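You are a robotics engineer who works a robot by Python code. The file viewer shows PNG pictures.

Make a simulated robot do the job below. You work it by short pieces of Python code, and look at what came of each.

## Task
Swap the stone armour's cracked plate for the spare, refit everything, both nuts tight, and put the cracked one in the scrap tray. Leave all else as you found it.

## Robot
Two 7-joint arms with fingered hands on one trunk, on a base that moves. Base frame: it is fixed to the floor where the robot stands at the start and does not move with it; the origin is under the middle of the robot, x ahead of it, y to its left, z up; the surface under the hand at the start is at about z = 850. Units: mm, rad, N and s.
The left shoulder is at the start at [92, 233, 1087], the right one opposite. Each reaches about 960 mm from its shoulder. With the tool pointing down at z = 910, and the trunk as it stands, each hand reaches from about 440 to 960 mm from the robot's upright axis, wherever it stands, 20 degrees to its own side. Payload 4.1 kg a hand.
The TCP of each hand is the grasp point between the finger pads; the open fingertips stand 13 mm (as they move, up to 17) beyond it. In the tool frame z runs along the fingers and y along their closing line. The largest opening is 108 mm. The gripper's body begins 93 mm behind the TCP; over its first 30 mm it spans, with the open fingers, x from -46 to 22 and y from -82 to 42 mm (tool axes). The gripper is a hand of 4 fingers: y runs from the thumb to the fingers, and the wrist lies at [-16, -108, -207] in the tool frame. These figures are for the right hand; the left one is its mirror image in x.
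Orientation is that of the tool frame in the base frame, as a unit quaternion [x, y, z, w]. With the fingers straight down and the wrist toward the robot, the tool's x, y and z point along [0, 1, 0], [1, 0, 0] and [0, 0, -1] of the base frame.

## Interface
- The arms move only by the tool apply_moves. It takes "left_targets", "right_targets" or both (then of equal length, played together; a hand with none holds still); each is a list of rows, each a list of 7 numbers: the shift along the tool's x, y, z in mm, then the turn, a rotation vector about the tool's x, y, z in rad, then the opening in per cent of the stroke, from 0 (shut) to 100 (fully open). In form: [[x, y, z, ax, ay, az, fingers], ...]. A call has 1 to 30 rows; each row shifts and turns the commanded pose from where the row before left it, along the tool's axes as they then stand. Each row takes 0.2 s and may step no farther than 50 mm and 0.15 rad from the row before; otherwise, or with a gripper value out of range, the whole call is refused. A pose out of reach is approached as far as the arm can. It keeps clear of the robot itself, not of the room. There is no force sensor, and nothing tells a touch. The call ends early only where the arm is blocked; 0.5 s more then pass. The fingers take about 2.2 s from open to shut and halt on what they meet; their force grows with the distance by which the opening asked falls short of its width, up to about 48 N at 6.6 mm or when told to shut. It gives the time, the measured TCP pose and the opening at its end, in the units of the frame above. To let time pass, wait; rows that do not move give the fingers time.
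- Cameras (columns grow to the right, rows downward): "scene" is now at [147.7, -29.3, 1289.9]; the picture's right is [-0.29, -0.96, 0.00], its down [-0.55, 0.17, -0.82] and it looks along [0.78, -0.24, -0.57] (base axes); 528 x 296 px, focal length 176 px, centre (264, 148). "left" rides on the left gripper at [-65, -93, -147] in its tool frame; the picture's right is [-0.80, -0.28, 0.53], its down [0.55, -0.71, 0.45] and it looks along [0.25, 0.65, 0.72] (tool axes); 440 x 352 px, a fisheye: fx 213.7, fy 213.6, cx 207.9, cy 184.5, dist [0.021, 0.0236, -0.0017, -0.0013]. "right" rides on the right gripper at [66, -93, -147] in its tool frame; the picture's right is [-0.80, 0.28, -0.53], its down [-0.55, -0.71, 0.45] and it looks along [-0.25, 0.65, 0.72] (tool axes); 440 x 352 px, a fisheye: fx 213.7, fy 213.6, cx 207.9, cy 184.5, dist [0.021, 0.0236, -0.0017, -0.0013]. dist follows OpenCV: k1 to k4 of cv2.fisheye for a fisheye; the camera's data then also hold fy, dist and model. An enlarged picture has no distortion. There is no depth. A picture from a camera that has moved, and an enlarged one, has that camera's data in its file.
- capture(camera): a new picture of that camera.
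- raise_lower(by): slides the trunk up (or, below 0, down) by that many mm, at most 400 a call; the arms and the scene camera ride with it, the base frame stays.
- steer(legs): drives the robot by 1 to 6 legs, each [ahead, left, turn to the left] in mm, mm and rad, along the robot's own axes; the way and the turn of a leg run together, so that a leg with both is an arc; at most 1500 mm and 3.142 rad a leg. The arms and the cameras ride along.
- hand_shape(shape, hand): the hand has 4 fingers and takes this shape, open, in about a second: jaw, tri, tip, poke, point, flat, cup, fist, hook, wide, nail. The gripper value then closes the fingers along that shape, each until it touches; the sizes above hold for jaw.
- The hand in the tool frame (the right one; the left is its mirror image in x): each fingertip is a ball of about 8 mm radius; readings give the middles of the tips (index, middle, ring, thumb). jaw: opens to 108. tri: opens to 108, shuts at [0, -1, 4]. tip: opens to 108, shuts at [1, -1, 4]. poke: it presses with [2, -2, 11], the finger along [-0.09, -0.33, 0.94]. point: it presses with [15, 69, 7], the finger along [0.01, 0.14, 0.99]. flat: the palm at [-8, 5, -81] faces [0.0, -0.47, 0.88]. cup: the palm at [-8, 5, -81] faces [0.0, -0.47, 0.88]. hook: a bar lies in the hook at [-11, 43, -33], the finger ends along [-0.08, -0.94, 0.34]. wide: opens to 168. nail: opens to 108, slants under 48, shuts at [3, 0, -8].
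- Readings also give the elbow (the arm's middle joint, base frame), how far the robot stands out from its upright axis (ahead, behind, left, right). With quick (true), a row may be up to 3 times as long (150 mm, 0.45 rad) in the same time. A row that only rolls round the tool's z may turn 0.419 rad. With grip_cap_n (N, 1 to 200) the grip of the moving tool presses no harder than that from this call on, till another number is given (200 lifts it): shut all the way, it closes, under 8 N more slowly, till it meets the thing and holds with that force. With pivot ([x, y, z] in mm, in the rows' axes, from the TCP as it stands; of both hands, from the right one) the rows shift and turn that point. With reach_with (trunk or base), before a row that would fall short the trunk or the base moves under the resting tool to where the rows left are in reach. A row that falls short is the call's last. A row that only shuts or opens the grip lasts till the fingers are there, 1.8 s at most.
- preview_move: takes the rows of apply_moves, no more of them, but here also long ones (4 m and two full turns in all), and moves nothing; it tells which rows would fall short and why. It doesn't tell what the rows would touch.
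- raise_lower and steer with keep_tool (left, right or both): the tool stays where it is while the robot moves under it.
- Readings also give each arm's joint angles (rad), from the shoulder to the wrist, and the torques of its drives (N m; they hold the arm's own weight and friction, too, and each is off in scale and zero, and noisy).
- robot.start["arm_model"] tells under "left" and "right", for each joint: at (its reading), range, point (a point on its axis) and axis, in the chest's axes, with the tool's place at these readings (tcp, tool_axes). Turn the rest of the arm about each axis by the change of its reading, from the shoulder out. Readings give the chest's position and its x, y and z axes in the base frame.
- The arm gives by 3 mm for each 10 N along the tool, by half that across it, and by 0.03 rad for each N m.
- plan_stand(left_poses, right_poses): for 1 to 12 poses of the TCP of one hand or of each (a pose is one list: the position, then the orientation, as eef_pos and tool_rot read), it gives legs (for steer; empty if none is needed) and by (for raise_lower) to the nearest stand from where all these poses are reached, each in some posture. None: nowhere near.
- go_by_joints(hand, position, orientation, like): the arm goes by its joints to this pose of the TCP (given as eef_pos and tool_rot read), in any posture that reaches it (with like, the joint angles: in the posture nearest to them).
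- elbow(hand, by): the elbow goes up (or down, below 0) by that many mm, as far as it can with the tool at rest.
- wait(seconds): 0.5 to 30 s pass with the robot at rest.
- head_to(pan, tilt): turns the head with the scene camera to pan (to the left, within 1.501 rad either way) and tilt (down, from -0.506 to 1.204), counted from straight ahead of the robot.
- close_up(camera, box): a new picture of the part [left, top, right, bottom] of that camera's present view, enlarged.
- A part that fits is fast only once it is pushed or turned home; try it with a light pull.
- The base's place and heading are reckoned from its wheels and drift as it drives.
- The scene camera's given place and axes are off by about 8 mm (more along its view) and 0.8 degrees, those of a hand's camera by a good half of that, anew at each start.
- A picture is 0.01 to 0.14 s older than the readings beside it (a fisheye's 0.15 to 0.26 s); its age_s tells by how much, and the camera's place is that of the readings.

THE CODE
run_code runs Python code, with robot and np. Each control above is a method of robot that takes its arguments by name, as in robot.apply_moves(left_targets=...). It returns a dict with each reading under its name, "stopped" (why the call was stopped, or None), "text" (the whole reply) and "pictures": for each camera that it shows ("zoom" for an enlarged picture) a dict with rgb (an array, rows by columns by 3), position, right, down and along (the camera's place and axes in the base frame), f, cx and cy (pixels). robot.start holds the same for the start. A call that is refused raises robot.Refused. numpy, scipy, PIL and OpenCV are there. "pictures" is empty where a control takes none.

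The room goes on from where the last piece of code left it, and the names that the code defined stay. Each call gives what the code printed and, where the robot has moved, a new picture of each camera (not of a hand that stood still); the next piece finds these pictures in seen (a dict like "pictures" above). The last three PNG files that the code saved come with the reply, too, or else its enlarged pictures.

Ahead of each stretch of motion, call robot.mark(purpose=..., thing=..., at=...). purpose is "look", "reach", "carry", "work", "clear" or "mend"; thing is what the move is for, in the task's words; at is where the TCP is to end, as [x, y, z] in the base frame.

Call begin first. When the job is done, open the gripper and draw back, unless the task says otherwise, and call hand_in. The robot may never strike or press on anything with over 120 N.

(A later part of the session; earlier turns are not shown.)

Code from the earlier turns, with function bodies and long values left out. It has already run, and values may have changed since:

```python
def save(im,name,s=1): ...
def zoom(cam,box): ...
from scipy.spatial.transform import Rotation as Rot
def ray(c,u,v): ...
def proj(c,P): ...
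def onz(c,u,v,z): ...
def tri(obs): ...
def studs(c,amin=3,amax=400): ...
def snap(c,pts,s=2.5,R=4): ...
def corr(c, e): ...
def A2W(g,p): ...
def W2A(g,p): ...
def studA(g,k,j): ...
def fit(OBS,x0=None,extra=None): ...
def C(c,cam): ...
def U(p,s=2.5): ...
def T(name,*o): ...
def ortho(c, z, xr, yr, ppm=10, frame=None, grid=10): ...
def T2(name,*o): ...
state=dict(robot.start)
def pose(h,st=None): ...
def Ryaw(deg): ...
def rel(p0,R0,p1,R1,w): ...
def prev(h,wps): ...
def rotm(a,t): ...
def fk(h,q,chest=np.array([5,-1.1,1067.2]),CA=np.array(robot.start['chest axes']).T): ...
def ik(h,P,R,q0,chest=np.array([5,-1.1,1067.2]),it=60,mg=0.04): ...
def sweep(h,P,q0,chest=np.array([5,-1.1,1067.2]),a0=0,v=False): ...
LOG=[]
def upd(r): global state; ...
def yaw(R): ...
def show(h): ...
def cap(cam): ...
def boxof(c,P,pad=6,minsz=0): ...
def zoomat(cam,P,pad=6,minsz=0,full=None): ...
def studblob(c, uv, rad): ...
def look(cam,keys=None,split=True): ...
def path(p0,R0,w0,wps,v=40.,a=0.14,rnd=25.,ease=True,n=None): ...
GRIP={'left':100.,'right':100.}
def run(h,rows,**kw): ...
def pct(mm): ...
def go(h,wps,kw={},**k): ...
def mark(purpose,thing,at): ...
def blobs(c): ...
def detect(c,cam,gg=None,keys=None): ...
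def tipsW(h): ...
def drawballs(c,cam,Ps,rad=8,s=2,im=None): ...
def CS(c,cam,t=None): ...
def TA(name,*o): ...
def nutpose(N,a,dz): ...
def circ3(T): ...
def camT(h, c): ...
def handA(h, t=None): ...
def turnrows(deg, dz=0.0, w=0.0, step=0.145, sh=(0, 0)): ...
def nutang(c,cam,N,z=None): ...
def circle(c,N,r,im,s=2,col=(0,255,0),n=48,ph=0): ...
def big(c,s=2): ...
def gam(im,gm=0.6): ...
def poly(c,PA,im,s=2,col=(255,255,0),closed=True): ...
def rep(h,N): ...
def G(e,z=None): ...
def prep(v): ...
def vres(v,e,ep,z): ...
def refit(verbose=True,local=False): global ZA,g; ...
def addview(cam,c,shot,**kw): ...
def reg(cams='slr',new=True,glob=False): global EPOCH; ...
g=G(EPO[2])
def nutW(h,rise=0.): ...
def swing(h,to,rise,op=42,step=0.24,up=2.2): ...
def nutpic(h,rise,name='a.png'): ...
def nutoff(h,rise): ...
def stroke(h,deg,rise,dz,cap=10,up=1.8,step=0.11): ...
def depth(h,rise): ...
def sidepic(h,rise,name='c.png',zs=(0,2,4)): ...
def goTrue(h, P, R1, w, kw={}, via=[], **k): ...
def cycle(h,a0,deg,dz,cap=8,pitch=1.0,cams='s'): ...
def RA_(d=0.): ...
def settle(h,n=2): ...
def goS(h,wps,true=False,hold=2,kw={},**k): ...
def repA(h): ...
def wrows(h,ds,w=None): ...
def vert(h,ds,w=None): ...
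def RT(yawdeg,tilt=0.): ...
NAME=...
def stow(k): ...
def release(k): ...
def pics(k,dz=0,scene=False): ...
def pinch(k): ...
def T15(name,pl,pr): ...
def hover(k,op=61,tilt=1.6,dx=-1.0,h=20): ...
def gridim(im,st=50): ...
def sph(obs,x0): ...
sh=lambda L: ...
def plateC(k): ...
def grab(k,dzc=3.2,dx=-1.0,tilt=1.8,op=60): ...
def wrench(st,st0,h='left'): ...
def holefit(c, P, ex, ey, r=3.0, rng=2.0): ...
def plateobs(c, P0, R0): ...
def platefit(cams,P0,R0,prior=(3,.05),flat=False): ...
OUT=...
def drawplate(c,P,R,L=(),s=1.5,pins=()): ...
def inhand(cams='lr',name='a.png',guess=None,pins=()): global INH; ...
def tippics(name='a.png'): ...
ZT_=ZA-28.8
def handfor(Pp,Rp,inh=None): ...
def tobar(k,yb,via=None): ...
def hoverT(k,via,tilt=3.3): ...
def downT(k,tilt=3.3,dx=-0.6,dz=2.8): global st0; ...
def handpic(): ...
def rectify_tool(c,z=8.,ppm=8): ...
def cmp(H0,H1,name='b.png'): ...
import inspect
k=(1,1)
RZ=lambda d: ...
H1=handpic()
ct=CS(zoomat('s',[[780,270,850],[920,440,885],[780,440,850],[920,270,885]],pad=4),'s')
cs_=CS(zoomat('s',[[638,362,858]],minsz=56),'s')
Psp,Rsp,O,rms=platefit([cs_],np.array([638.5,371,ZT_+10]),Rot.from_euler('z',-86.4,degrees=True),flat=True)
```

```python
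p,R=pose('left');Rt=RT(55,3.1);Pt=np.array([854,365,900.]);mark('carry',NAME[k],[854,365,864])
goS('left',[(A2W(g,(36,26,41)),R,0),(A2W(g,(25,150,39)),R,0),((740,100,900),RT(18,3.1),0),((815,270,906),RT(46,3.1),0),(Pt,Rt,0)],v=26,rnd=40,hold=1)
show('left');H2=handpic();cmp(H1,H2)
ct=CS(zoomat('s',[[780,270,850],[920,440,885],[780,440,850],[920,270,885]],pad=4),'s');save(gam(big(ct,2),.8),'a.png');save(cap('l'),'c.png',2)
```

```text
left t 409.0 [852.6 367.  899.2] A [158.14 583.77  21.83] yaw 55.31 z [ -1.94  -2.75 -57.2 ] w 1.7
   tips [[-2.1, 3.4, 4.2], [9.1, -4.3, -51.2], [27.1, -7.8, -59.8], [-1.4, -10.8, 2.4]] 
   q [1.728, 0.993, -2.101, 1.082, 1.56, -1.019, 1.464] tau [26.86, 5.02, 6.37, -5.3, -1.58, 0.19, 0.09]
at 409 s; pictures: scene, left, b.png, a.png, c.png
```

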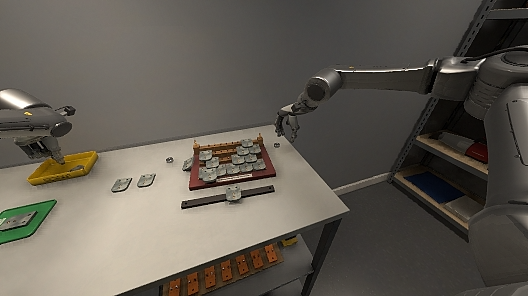

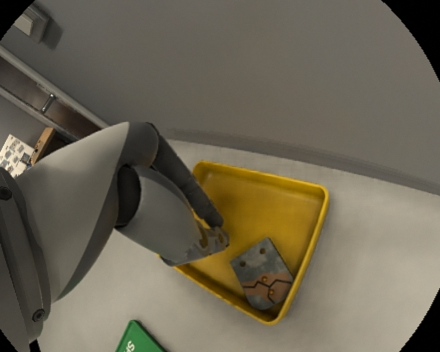

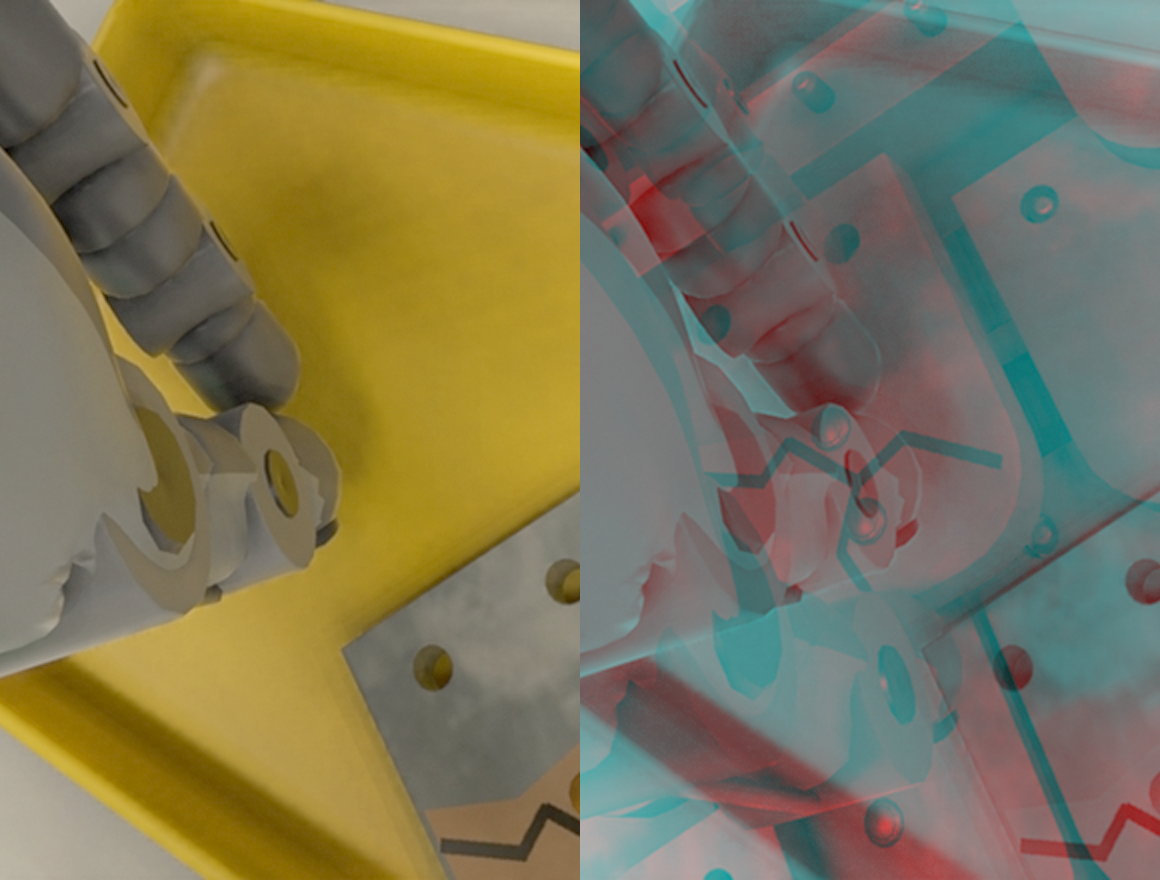

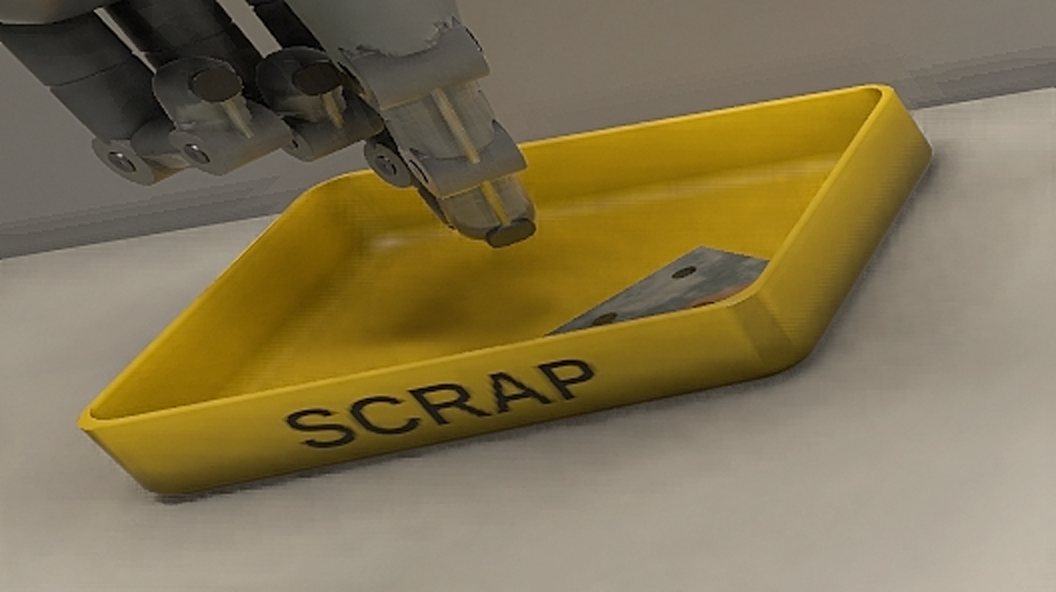

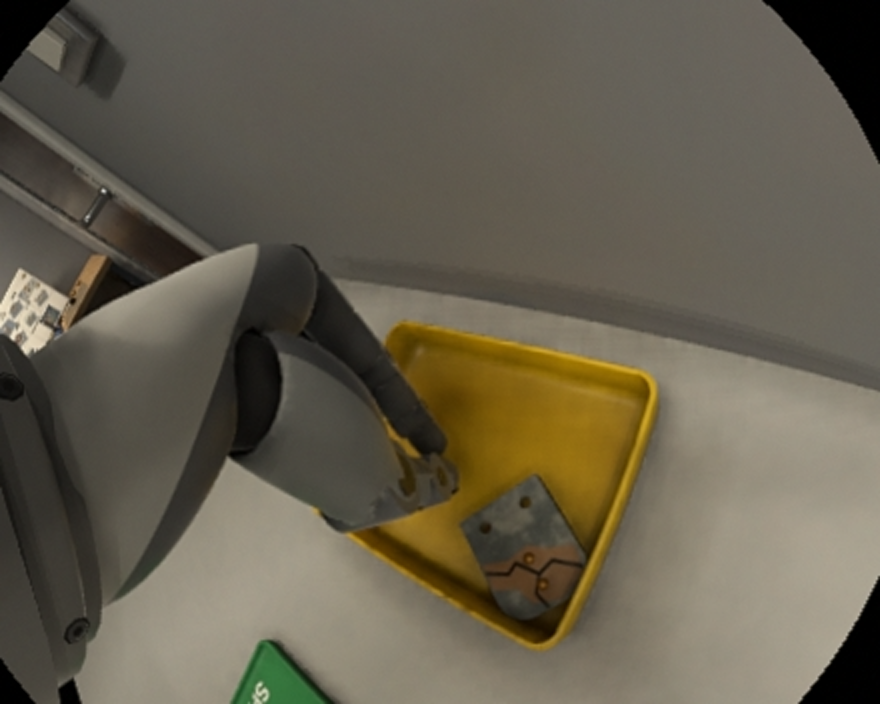

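```python
fl=cap('l');cl=C(zoom('left',[185,140,345,335]),'l');save(gam(big(cl,2),.8),'a.png')
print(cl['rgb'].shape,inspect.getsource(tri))
save(ortho(ct,876,(760,940),(250,460),ppm=4,frame=np.zeros(4),grid=20),'b.png')
save(ortho(C(fl,'l'),878,(760,940),(250,460),ppm=4,frame=np.zeros(4),grid=20),'c.png')
for s in LOG[-3:]:print(s['time'],s['chest position'],s['trunk travel left (down, up)'])
```

```text
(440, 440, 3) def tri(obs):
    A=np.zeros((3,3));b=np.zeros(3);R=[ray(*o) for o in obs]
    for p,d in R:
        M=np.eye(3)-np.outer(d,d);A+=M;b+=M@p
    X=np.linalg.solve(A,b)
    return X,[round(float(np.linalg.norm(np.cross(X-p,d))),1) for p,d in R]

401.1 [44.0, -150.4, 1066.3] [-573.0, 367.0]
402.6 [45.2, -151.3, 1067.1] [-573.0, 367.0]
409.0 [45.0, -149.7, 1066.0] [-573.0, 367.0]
at 409 s; pictures: a.png, b.png, c.png
```

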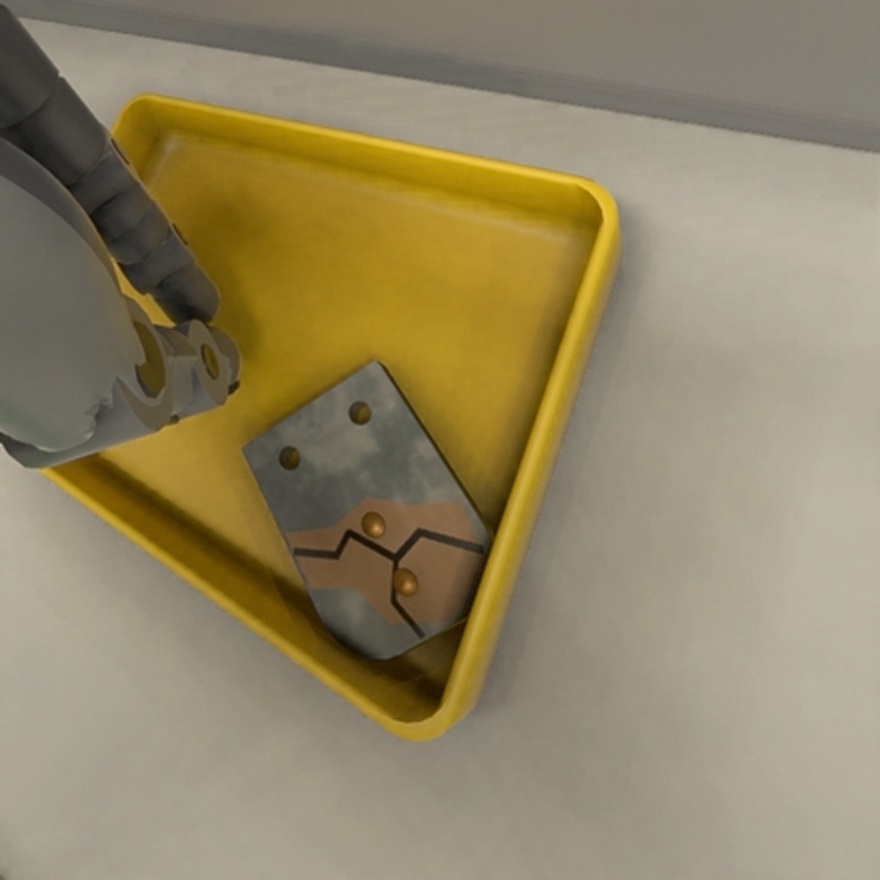

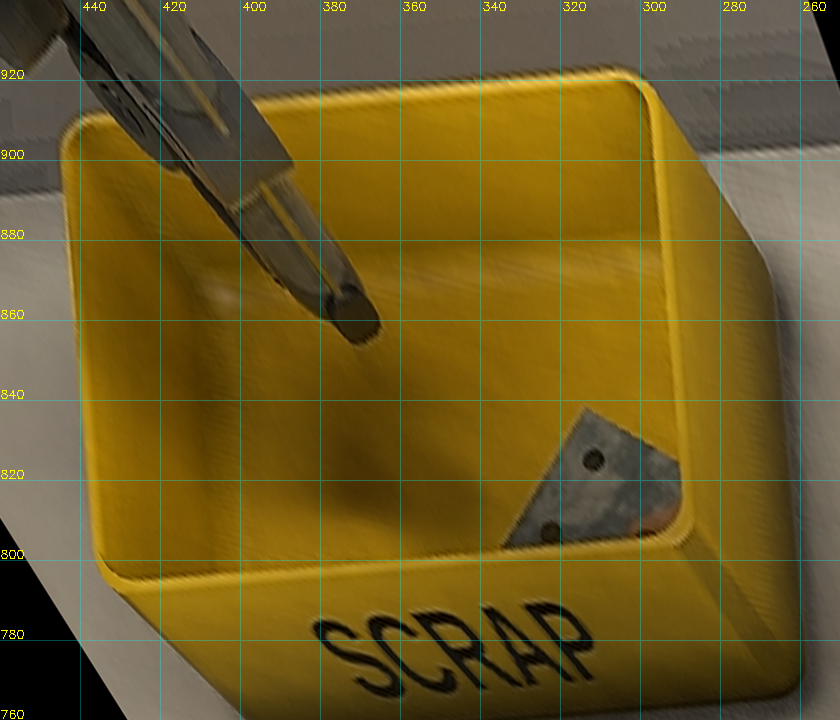

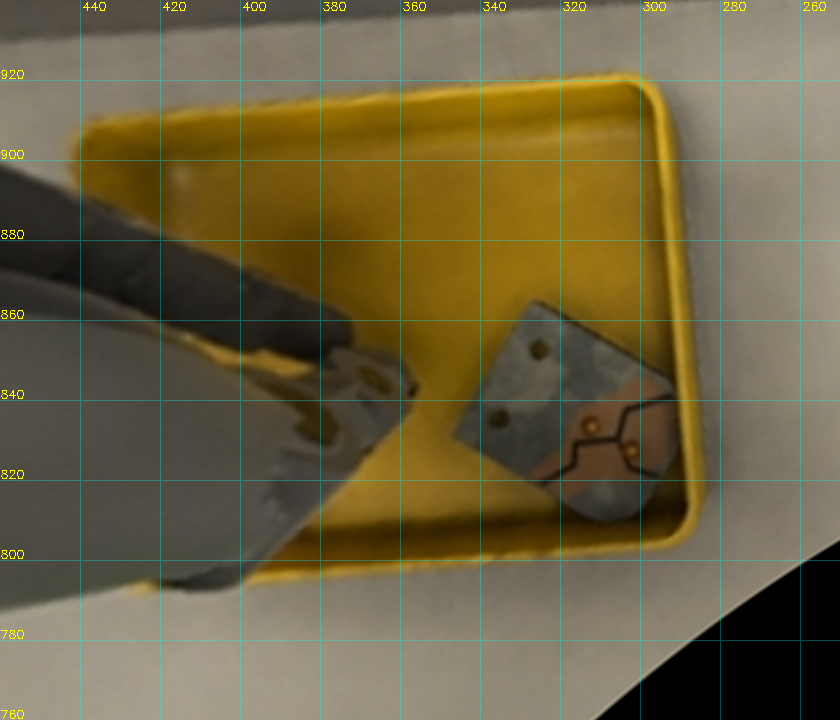

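```python
P0=np.array([840,317,861.]);R0=Rot.from_euler('z',58,degrees=True)
obs=[tri([(cl,360/2,412/2),(ct,685/2,272/2)]),tri([(cl,289/2,458/2),(ct,605/2,318/2)])];print(obs)
P1,R1,O,rms=platefit([cl,ct],P0,R0,prior=(6,.3));print(P1,R1.as_euler('xyz',degrees=True),rms,[len(L) for c,L in O])
last=None
for s in LOG:
    w=s['left_width']
    if s['time']>20 and (last is None or abs(w-last)>0.3) and (15<w<27 or 45<w<57):print(s['time'],s['left_shape'],w,s['left_fingertips'][0],s['left_fingertips'][1],s['left_fingertips'][3],W2A(g,np.array(s['left_eef_pos'])).round(0))
    last=w
```

```text
[(array([852.12, 331.84, 858.37]), [0.4, 0.4]), (array([832.88, 342.87, 858.76]), [0.3, 0.3])]
[840. 317. 861.] [ 0.  0. 58.] nan [0, 0]
22.5 tri 19.7 [-8.9, 17.3, 4.3] [10.4, 15.2, 3.8] [0.1, -17.9, 2.8] [142. 131.  52.]
28.0 tri 18.6 [-10.2, 14.8, 4.5] [9.9, 13.4, 3.9] [1.5, -18.8, 3.2] [140. 133.  52.]
35.1 tri 18.6 [-9.5, 12.6, 5.2] [8.7, 15.0, 4.4] [1.0, -20.1, 2.0] [140. 130.  52.]
46.8 tri 19.3 [-9.5, 14.7, 4.0] [10.5, 15.7, 4.0] [1.0, -20.2, 2.0] [140. 131.  52.]
58.1 tri 18.8 [-10.1, 15.0, 4.2] [10.1, 15.2, 4.2] [0.4, -19.0, 2.8] [140. 130.  51.]
63.4 tri 16.8 [-10.1, 15.0, 4.2] [10.2, 14.5, 3.8] [0.4, -19.0, 2.8] [140. 132.  54.]
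69.3 tri 18.9 [-10.3, 14.8, 4.2] [9.0, 15.9, 5.1] [0.8, -20.6, 3.6] [139. 131.  54.]
74.6 tri 17.7 [-8.5, 13.9, 4.0] [8.8, 13.5, 4.3] [1.2, -20.5, 2.6] [139. 133.  58.]
80.7 tri 16.9 [-8.7, 13.3, 5.5] [8.9, 14.5, 4.8] [0.3, -20.0, 2.5] [139. 130.  54.]
86.0 tri 15.7 [-9.7, 14.1, 5.0] [9.2, 15.2, 5.7] [1.3, -19.1, 3.4] [139. 132.  55.]
93.0 tri 18.8 [-8.6, 14.8, 3.7] [9.4, 16.9, 4.1] [1.2, -19.1, 3.3] [137. 131.  53.]
98.3 tri 18.1 [-9.4, 14.3, 3.7] [10.2, 15.6, 3.8] [1.0, -18.4, 4.0] [137. 133.  57.]
104.9 tri 17.6 [-9.8, 15.4, 4.5] [8.2, 14.1, 4.5] [1.3, -18.6, 3.2] [138. 133.  53.]
110.1 tri 18.6 [-9.8, 15.4, 4.5] [9.1, 14.2, 3.9] [1.2, -20.2, 3.0] [136. 135.  57.]
115.9 tri 19.7 [-9.1, 16.0, 4.3] [9.3, 16.8, 4.8] [1.1, -17.5, 2.7] [137. 135.  55.]
121.2 tri 18.2 [-9.0, 14.4, 4.1] [9.1, 14.7, 4.1] [1.2, -18.9, 3.9] [137. 134.  60.]
280.2 tri 16.5 [-9.0, 15.3, 4.1] [9.3, 15.7, 4.5] [-0.2, -16.2, 3.5] [137.   0.  40.]
282.3 tri 15.6 [-9.0, 15.3, 4.1] [9.0, 15.8, 3.6] [-0.2, -16.2, 3.5] [139.   1.  59.]
296.6 tri 52.5 [-8.8, 34.0, 4.8] [9.2, 33.9, 3.8] [2.1, -33.7, 2.4] [115.  65.  29.]
298.5 tri 51.2 [-9.9, 33.8, 3.7] [9.2, 33.9, 3.8] [2.1, -33.7, 2.4] [116.  66.  44.]
312.6 tri 51.9 [-9.9, 33.2, 3.6] [8.7, 33.2, 4.5] [3.1, -34.6, 2.9] [117.  23.  29.]
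314.5 tri 50.6 [-9.9, 33.2, 3.6] [8.7, 33.2, 4.5] [3.1, -34.6, 2.9] [118.  23.  46.]
318.2 tri 51.0 [-9.9, 33.2, 3.6] [8.7, 33.2, 4.5] [3.1, -34.6, 2.9] [ 35. 292.  -3.]
329.5 tri 51.4 [-9.0, 33.1, 3.8] [8.9, 34.0, 5.2] [3.8, -35.2, 2.7] [117. -25.  29.]
331.4 tri 50.1 [-9.9, 33.1, 5.2] [9.4, 33.6, 4.5] [3.8, -35.2, 2.7] [116. -26.  44.]
343.5 tri 52.8 [-8.6, 34.6, 3.7] [9.0, 34.7, 4.0] [3.2, -34.9, 3.0] [79. 44. 23.]
346.5 tri 55.9 [-11.0, 36.1, 4.1] [8.1, 32.9, 2.7] [3.9, -35.7, 3.5] [80. 43. 22.]
347.2 tri 53.8 [-8.8, 33.6, 4.0] [9.6, 33.8, 4.1] [2.7, -35.1, 2.7] [80. 43. 22.]
366.7 tip 53.9 [0.5, 30.6, 3.9] [9.9, -4.4, -54.1] [3.9, -37.4, 3.2] [81. 46. 21.]
369.9 tip 50.5 [0.5, 30.6, 3.9] [10.1, -3.2, -63.4] [2.9, -35.9, 4.0] [80. 47. 37.]
379.8 tip 52.8 [-0.1, 32.7, 4.1] [8.3, -2.7, -61.8] [2.8, -35.8, 3.0] [79. -2. 21.]
383.3 tip 51.1 [-0.1, 33.0, 4.5] [9.4, -3.1, -62.6] [2.5, -35.0, 2.2] [79. -2. 21.]
384.4 tip 50.8 [-0.1, 32.1, 4.6] [9.4, -3.1, -62.6] [2.5, -35.0, 2.2] [79. -2. 22.]
386.1 tip 50.3 [-0.1, 32.1, 4.6] [9.4, -3.1, -62.6] [2.5, -35.0, 2.2] [81. -2. 36.]
398.6 tip 53.7 [-0.1, 33.0, 4.6] [9.5, -4.2, -56.9] [2.7, -35.0, 3.2] [42. 22. 11.]
400.1 tip 53.4 [-0.1, 33.0, 4.6] [8.9, -2.6, -62.6] [2.3, -35.8, 3.4] [42. 22. 11.]
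401.1 tip 52.7 [-0.1, 31.7, 3.6] [8.9, -2.6, -62.6] [3.3, -34.6, 2.3] [42. 23. 15.]
402.6 tip 52.4 [-0.1, 31.7, 3.6] [8.9, -2.6, -62.6] [3.3, -34.6, 2.3] [42. 21. 32.]
at 409 s; pictures: none, as the robot has not moved
```

```python
ysp=Rsp.as_euler('xyz',degrees=True)[2];Rs=RT(ysp,0)
Ph=Psp+Rsp.apply([0.5,-1.5,24]);mark('reach','spare plate',Ph)
goS('left',[((790,366,916),RT(15,2),pct(25)),((700,368,916),RT(-45,1),pct(55)),(Ph+[8,0,22],RT(ysp+4,0),pct(66)),(Ph+[0,0,8],Rs,pct(66)),(Ph,Rs,pct(66))],v=30,a=0.135,rnd=25,hold=2)
show('left')
cl=C(zoomat('l',Psp+Rsp.apply(OUT),pad=10),'l');cs_=C(zoomat('s',[Psp],minsz=60),'s')
for cams in ([cl],[cs_],[cl,cs_]):
    P1,R1,O,rms=platefit(cams,Psp,Rsp,flat=True);print(P1,R1.as_euler('xyz',degrees=True),rms,[len(L) for c,L in O])
P1,R1,O,rms=platefit([cl],Psp,Rsp,flat=True)
save(drawplate(cl,P1,R1,O[0][1],s=2),'a.png');save(drawballs(cs_,'s',[]),'b.png')
```

```text
left t 413.9 [636.4 370.8 882.4] A [-57.97 576.44   5.03] yaw -85.99 z [ -0.     0.11 -57.3 ] w 66.9
   tips [[0.0, 39.9, 4.2], [9.1, -4.3, -51.2], [27.1, -7.8, -59.8], [4.3, -40.2, 3.0]] 
   q [1.424, 1.464, -1.517, 1.255, 2.489, -1.396, -1.539] tau [19.69, 7.33, 9.13, -2.19, -0.35, 0.05, 0.1]
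[636.72 366.47 858.57] [  0.    -0.   -86.04] 0.07329720568419766 [4]
[637.66 366.79 858.57] [ -0.    -0.   -87.14] 0.27875917553599505 [2]
[636.95 366.36 858.57] [ -0.    -0.   -86.79] 0.33365785790600083 [4, 2]
at 414 s; pictures: scene, left, a.png, b.png
```

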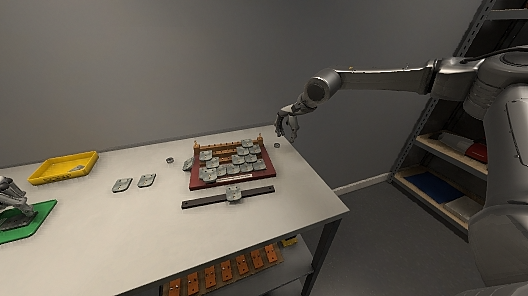

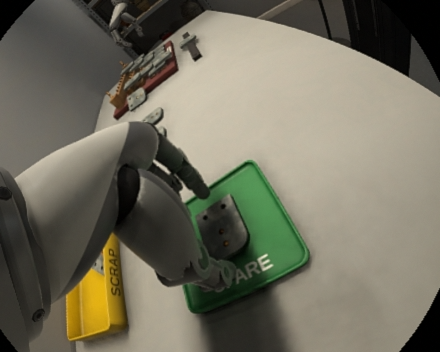

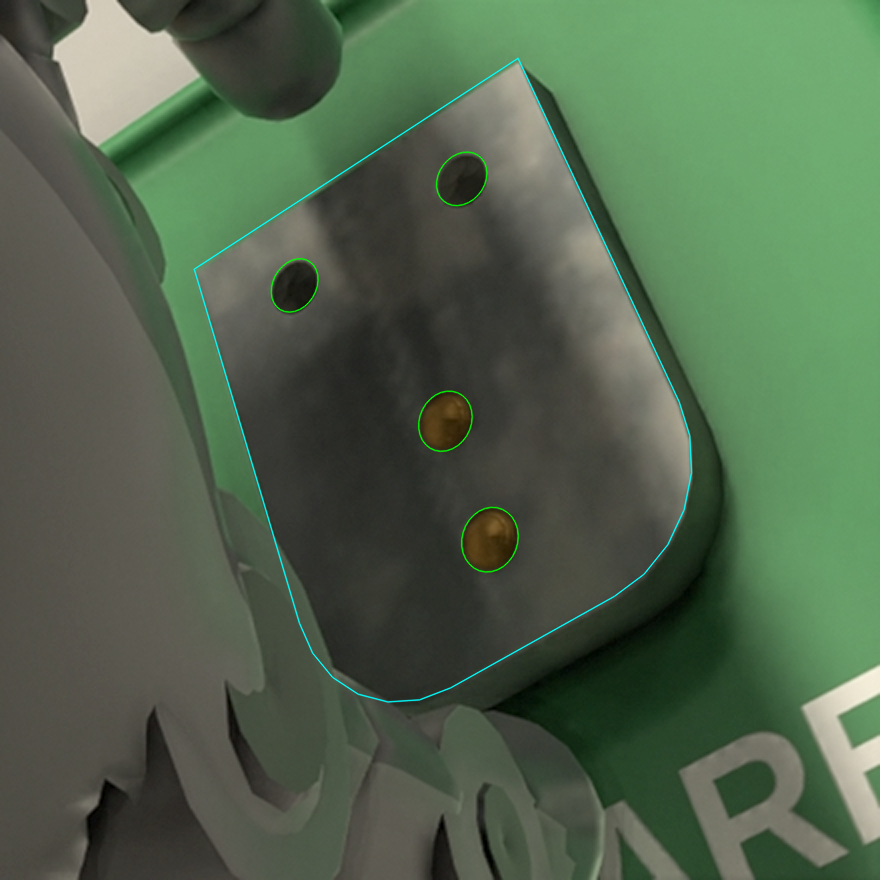

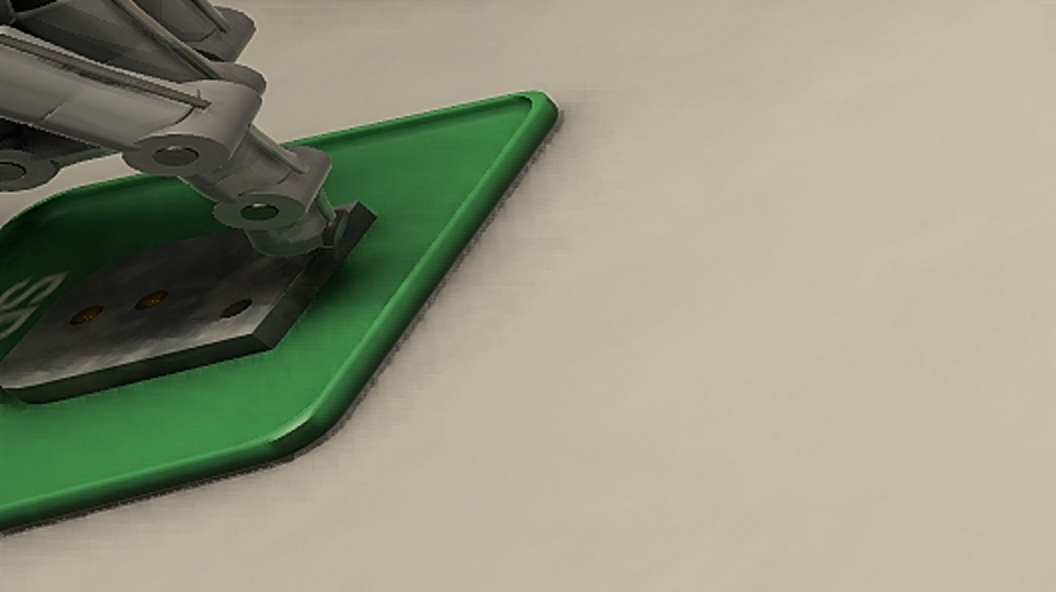

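```python
P1,R1,O,rms=platefit([cl],P1,R1,prior=(5,1e-4));print('z free',P1,rms)
Psp,Rsp,O,rms=platefit([cl],Psp,Rsp,flat=True);ysp=Rsp.as_euler('xyz',degrees=True)[2];Rs=RT(ysp,0)
P=Psp+Rsp.apply([0.8,-1.5,4.0]);mark('reach','spare plate',P);st0=state
goS('left',[(P+[0,0,10],Rs,pct(62)),(P,Rs,pct(62))],v=5,hold=1)
show('left');print(pose('left')[0]-Psp,wrench(state,st0)[2])
cl=C(zoomat('l',Psp+Rsp.apply(OUT),pad=14),'l');cs_=C(zoomat('s',[Psp+[0,-25,0]],minsz=36),'s')
P1,R1,O,rms=platefit([cl],Psp,Rsp,flat=True);p,R=pose('left');print(P1,R.inv().apply(P1-p))
save(drawplate(cl,P1,R1,O[0][1],s=2),'a.png');save(gam(big(cs_,2),.6),'b.png')
```

```text
z free [636.64 366.57 858.75] 0.06077703204583199
left t 415.7 [633.8 363.5 866.3] A [-60.19 569.02 -11.07] yaw -85.87 z [  0.12  -0.23 -57.3 ] w 62.1
   tips [[-0.1, 37.7, 4.0], [9.1, -4.3, -51.2], [27.1, -7.8, -59.8], [3.7, -38.3, 2.0]] 
   q [1.393, 1.457, -1.51, 1.272, 2.491, -1.361, -1.548] tau [16.02, 5.92, 6.59, -1.29, -0.89, 0.36, 0.0]
[-2.92 -2.97  7.73] (0, array([ 0.8,  0.1, -8.1]), 0.93)
[637.28 366.41 858.57] [ 3.66 -2.68  7.73]
at 416 s; pictures: scene, left, a.png, b.png
```

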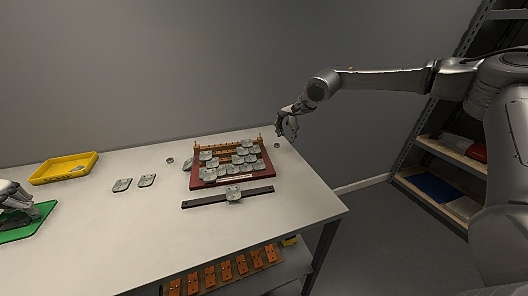

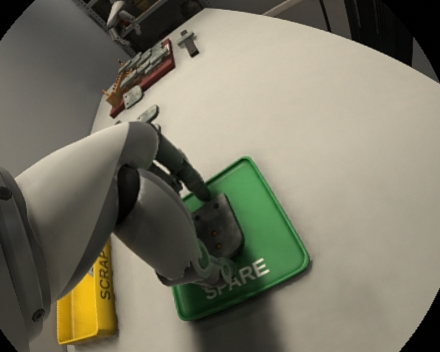

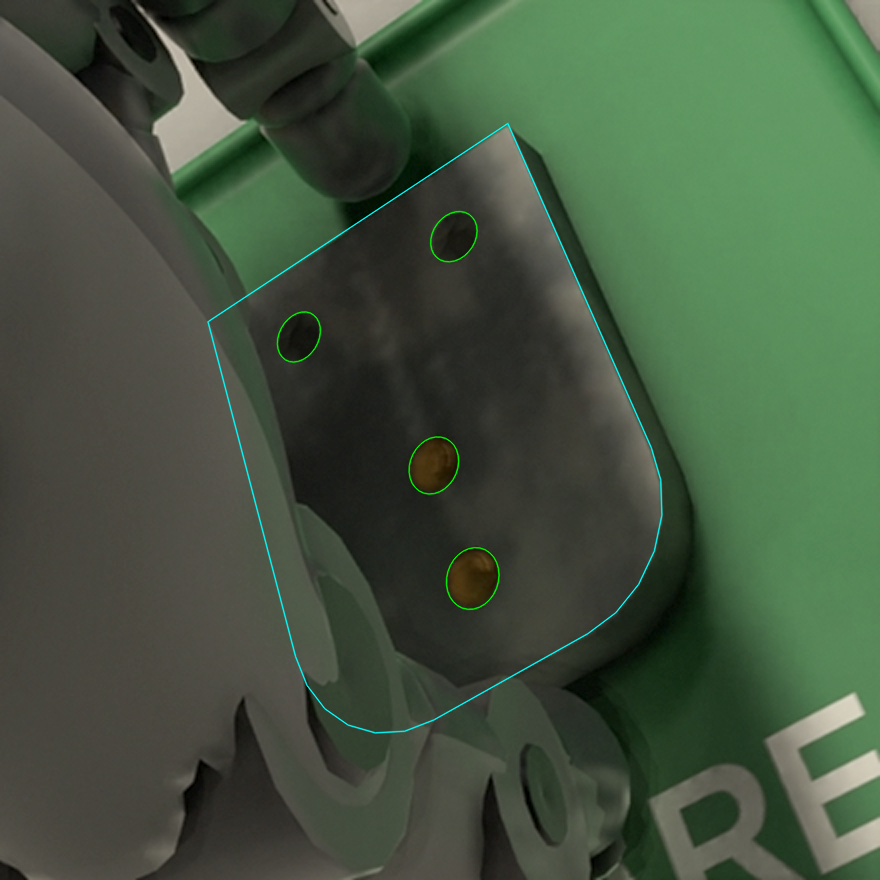

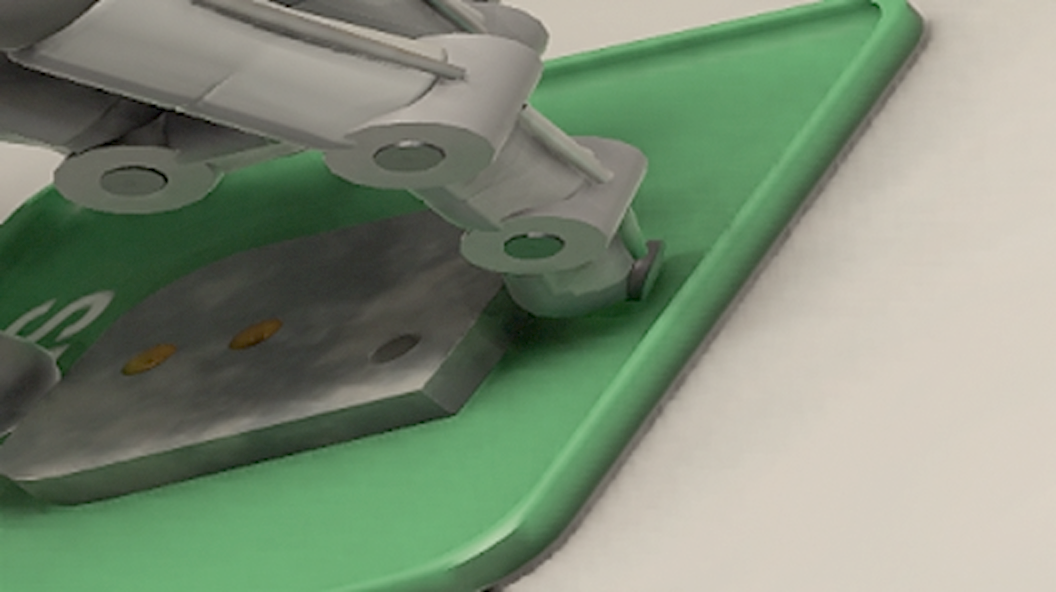

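```python
c1=zoom('scene',[0,205,24,232]);c2=zoom('scene',[16,203,46,222])
save(gam(big(c1,2),.6),'a.png');save(gam(big(c2,2),.6),'b.png')
c3=zoom('left',[195,235,255,295]);save(gam(big(c3,2),.6),'c.png')
print(wrench(state,st0))
```

```text
[(-45, array([ 0.7,  1. , -8.2]), 1.64), (-20, array([ 0.8,  0.5, -8.2]), 1.19), (0, array([ 0.8,  0.1, -8.1]), 0.93), (20, array([ 0.8, -0.3, -8. ]), 0.82), (45, array([ 0.7, -0.8, -7.7]), 0.95)]
at 416 s; pictures: a.png, b.png, c.png
```

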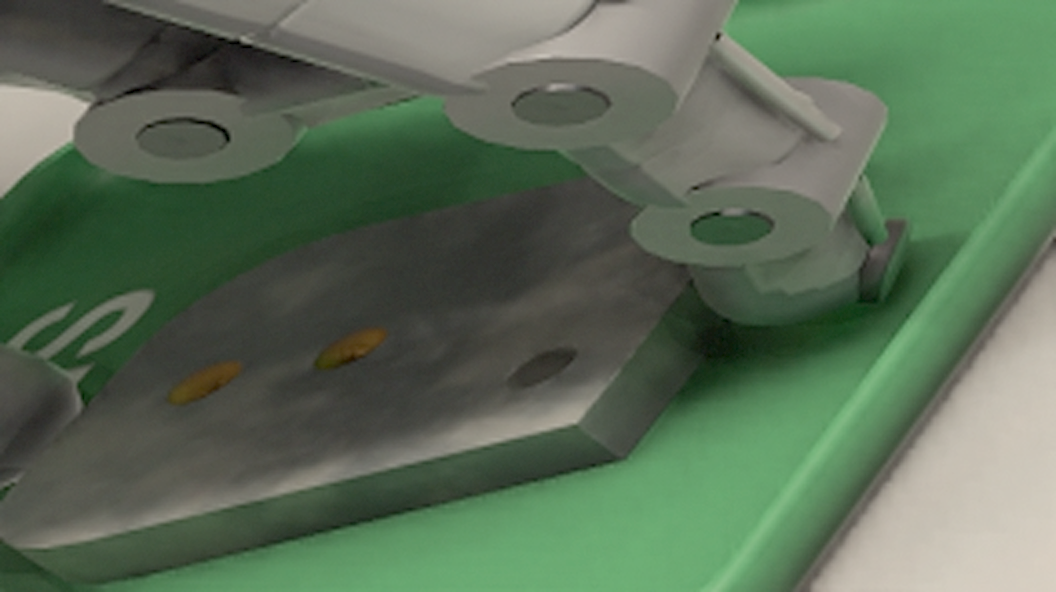

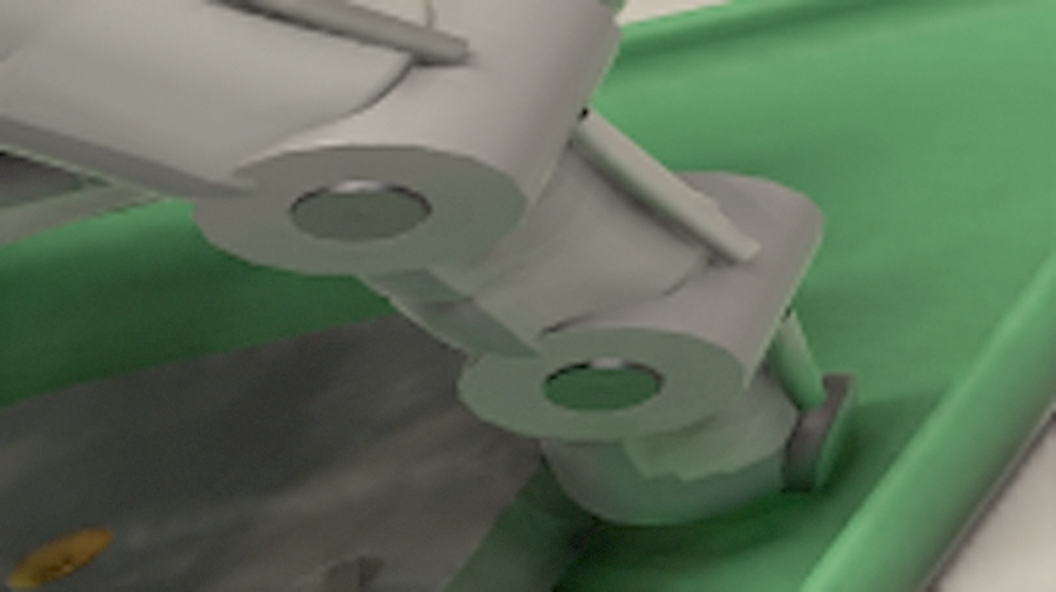

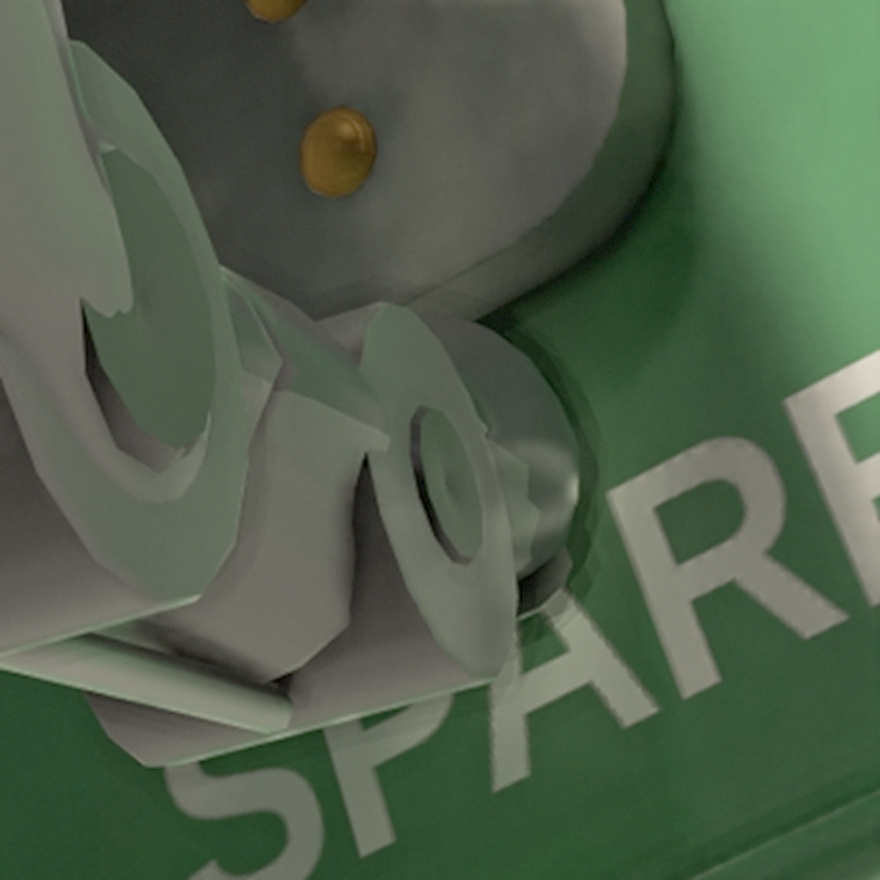

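```python
t=np.radians(-0.8)
mark('reach','spare plate',pose('left')[0]+R.apply([2,-1.4,0.5]))
run('left',[[0,0,-2.5,0,0,0,GRIP['left']],[1.2,-0.4,-0.8,t,0,0,GRIP['left']],[0,0,1.5,0,0,0,GRIP['left']],[0,0,2.0,0,0,0,GRIP['left']],[0,0,0,0,0,0,GRIP['left']],[0,0,0,0,0,0,0]],grip_cap_n=7)
upd(robot.wait(seconds=1.5));show('left');print(wrench(state,st0))
def lfit(P0,R0,name='a.png',pad=12,prior=(5,1e-4),flat=False,h='left'):
    cl=C(zoomat(h[0],P0+R0.apply(OUT),pad=pad),h[0]);P1,R1,O,rms=platefit([cl],P0,R0,prior=prior,flat=flat);p,R=pose(h)
    print('plate',P1,R1.as_euler('xyz',degrees=True),'in tool',R.inv().apply(P1-p),'rms %.2f'%rms,len(O[0][1]));save(drawplate(cl,P1,R1,O[0][1],s=2),name);return P1,R1
P1,R1=lfit(P1,R1,flat=True)
c1=zoom('scene',[0,203,40,232]);save(gam(big(c1,2),.6),'b.png')
```

```text
left t 418.8 [635.8 366.9 866. ] A [-58.37 572.51 -11.37] yaw -85.76 z [  0.13  -0.34 -57.3 ] w 53.8
   tips [[-0.1, 31.6, 4.0], [9.9, -3.2, -63.6], [27.7, -4.9, -71.0], [3.6, -35.6, 3.2]] 
   q [1.388, 1.45, -1.503, 1.255, 2.491, -1.37, -1.552] tau [15.21, 5.77, 6.24, -0.68, -0.24, 0.07, -0.02]
[(-45, array([-0.3, -0.8, -9.2]), 1.42), (-20, array([-0.4, -1.4, -9. ]), 1.56), (0, array([-0.4, -1.8, -8.7]), 1.79), (20, array([-0.5, -2.2, -8.4]), 2.09), (45, array([-0.6, -2.6, -8. ]), 2.5)]
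plate [637.46 367.   858.57] [  0.    -0.   -86.78] in tool [ 1.65 -0.02  7.43] rms 0.11 4
at 419 s; pictures: scene, left, a.png, b.png
```

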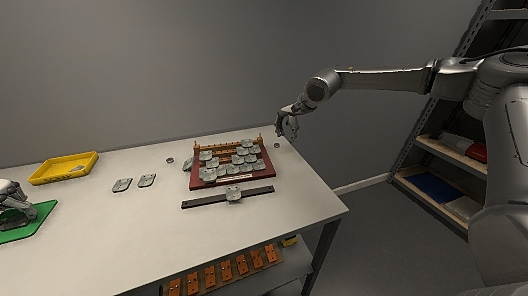

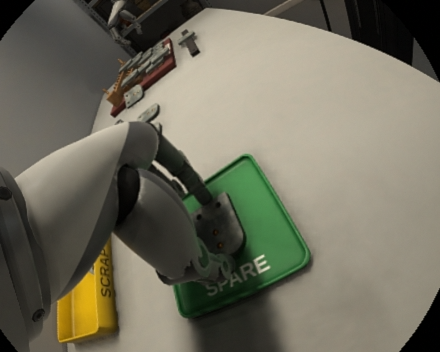

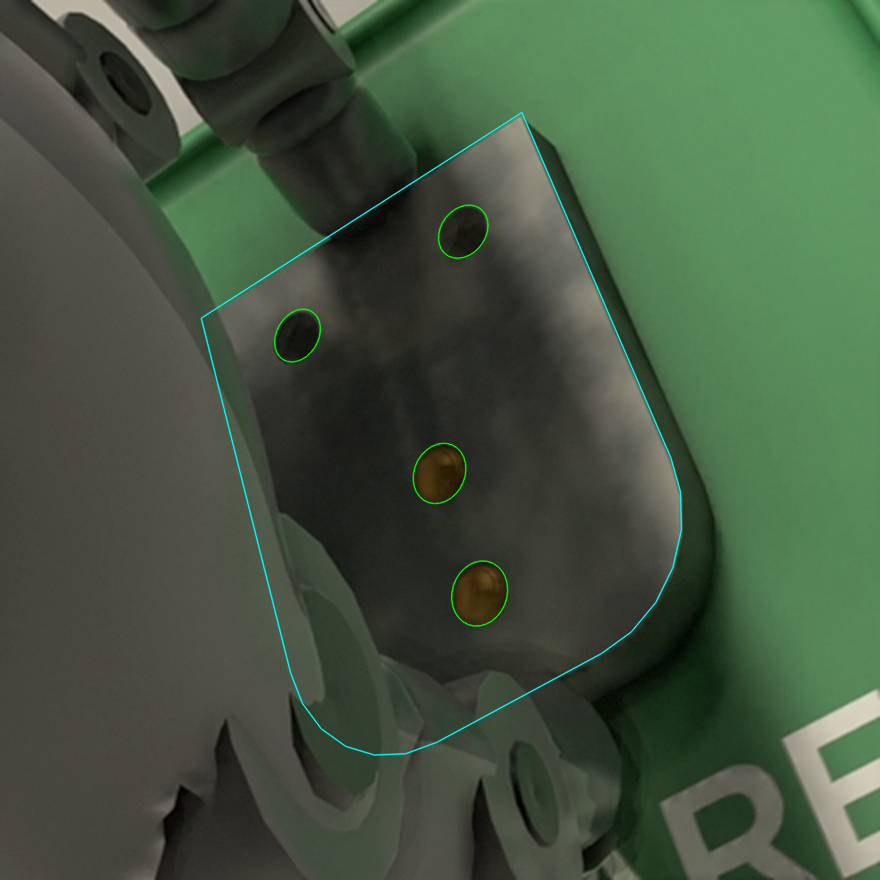

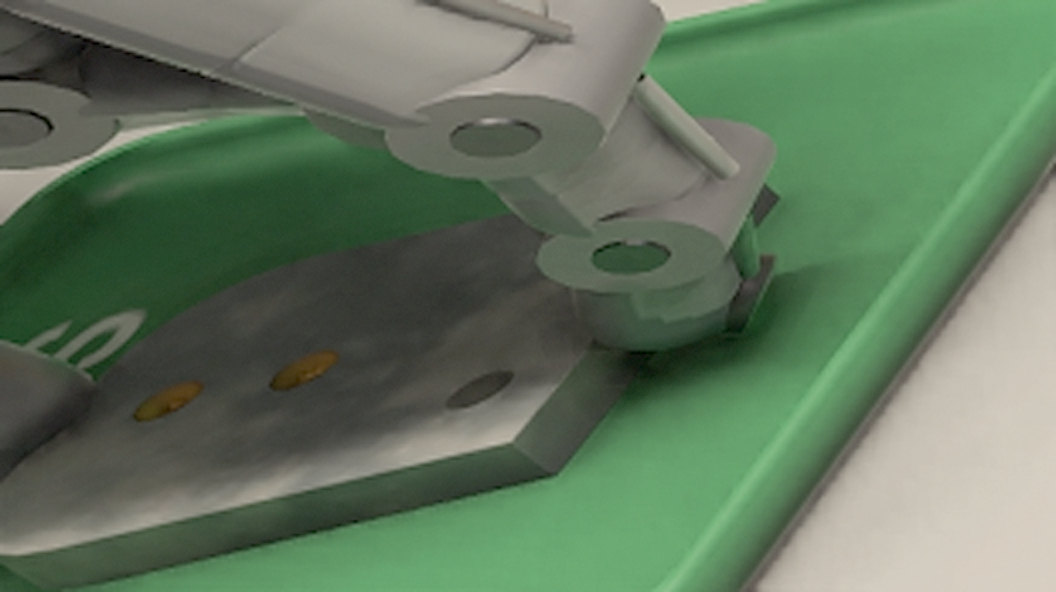

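```python
p,R=pose('left');T_=tipsW('left')
cs1=C(c1,'s');Pq,Rq,O,rms=platefit([cs1],P1,R1,flat=True);print(Pq-P1,len(O[0][1]))
im=drawplate(cs1,Pq,Rq,O[0][1],s=2)
d=Pq-P1
im=drawballs(c1,'s',[T_[0]+d,T_[3]+d],im=im);save(im,'a.png')
c3=zoom('left',[175,165,245,235]);save(drawballs(c3,'l',[T_[0]],im=gam(big(c3,2),.6)),'b.png')
c4=zoom('left',[190,235,255,300]);save(drawballs(c4,'l',[T_[3]],im=gam(big(c4,2),.6)),'c.png')
```

```text
[0.05 1.28 0.  ] 3
at 419 s; pictures: a.png, b.png, c.png
```

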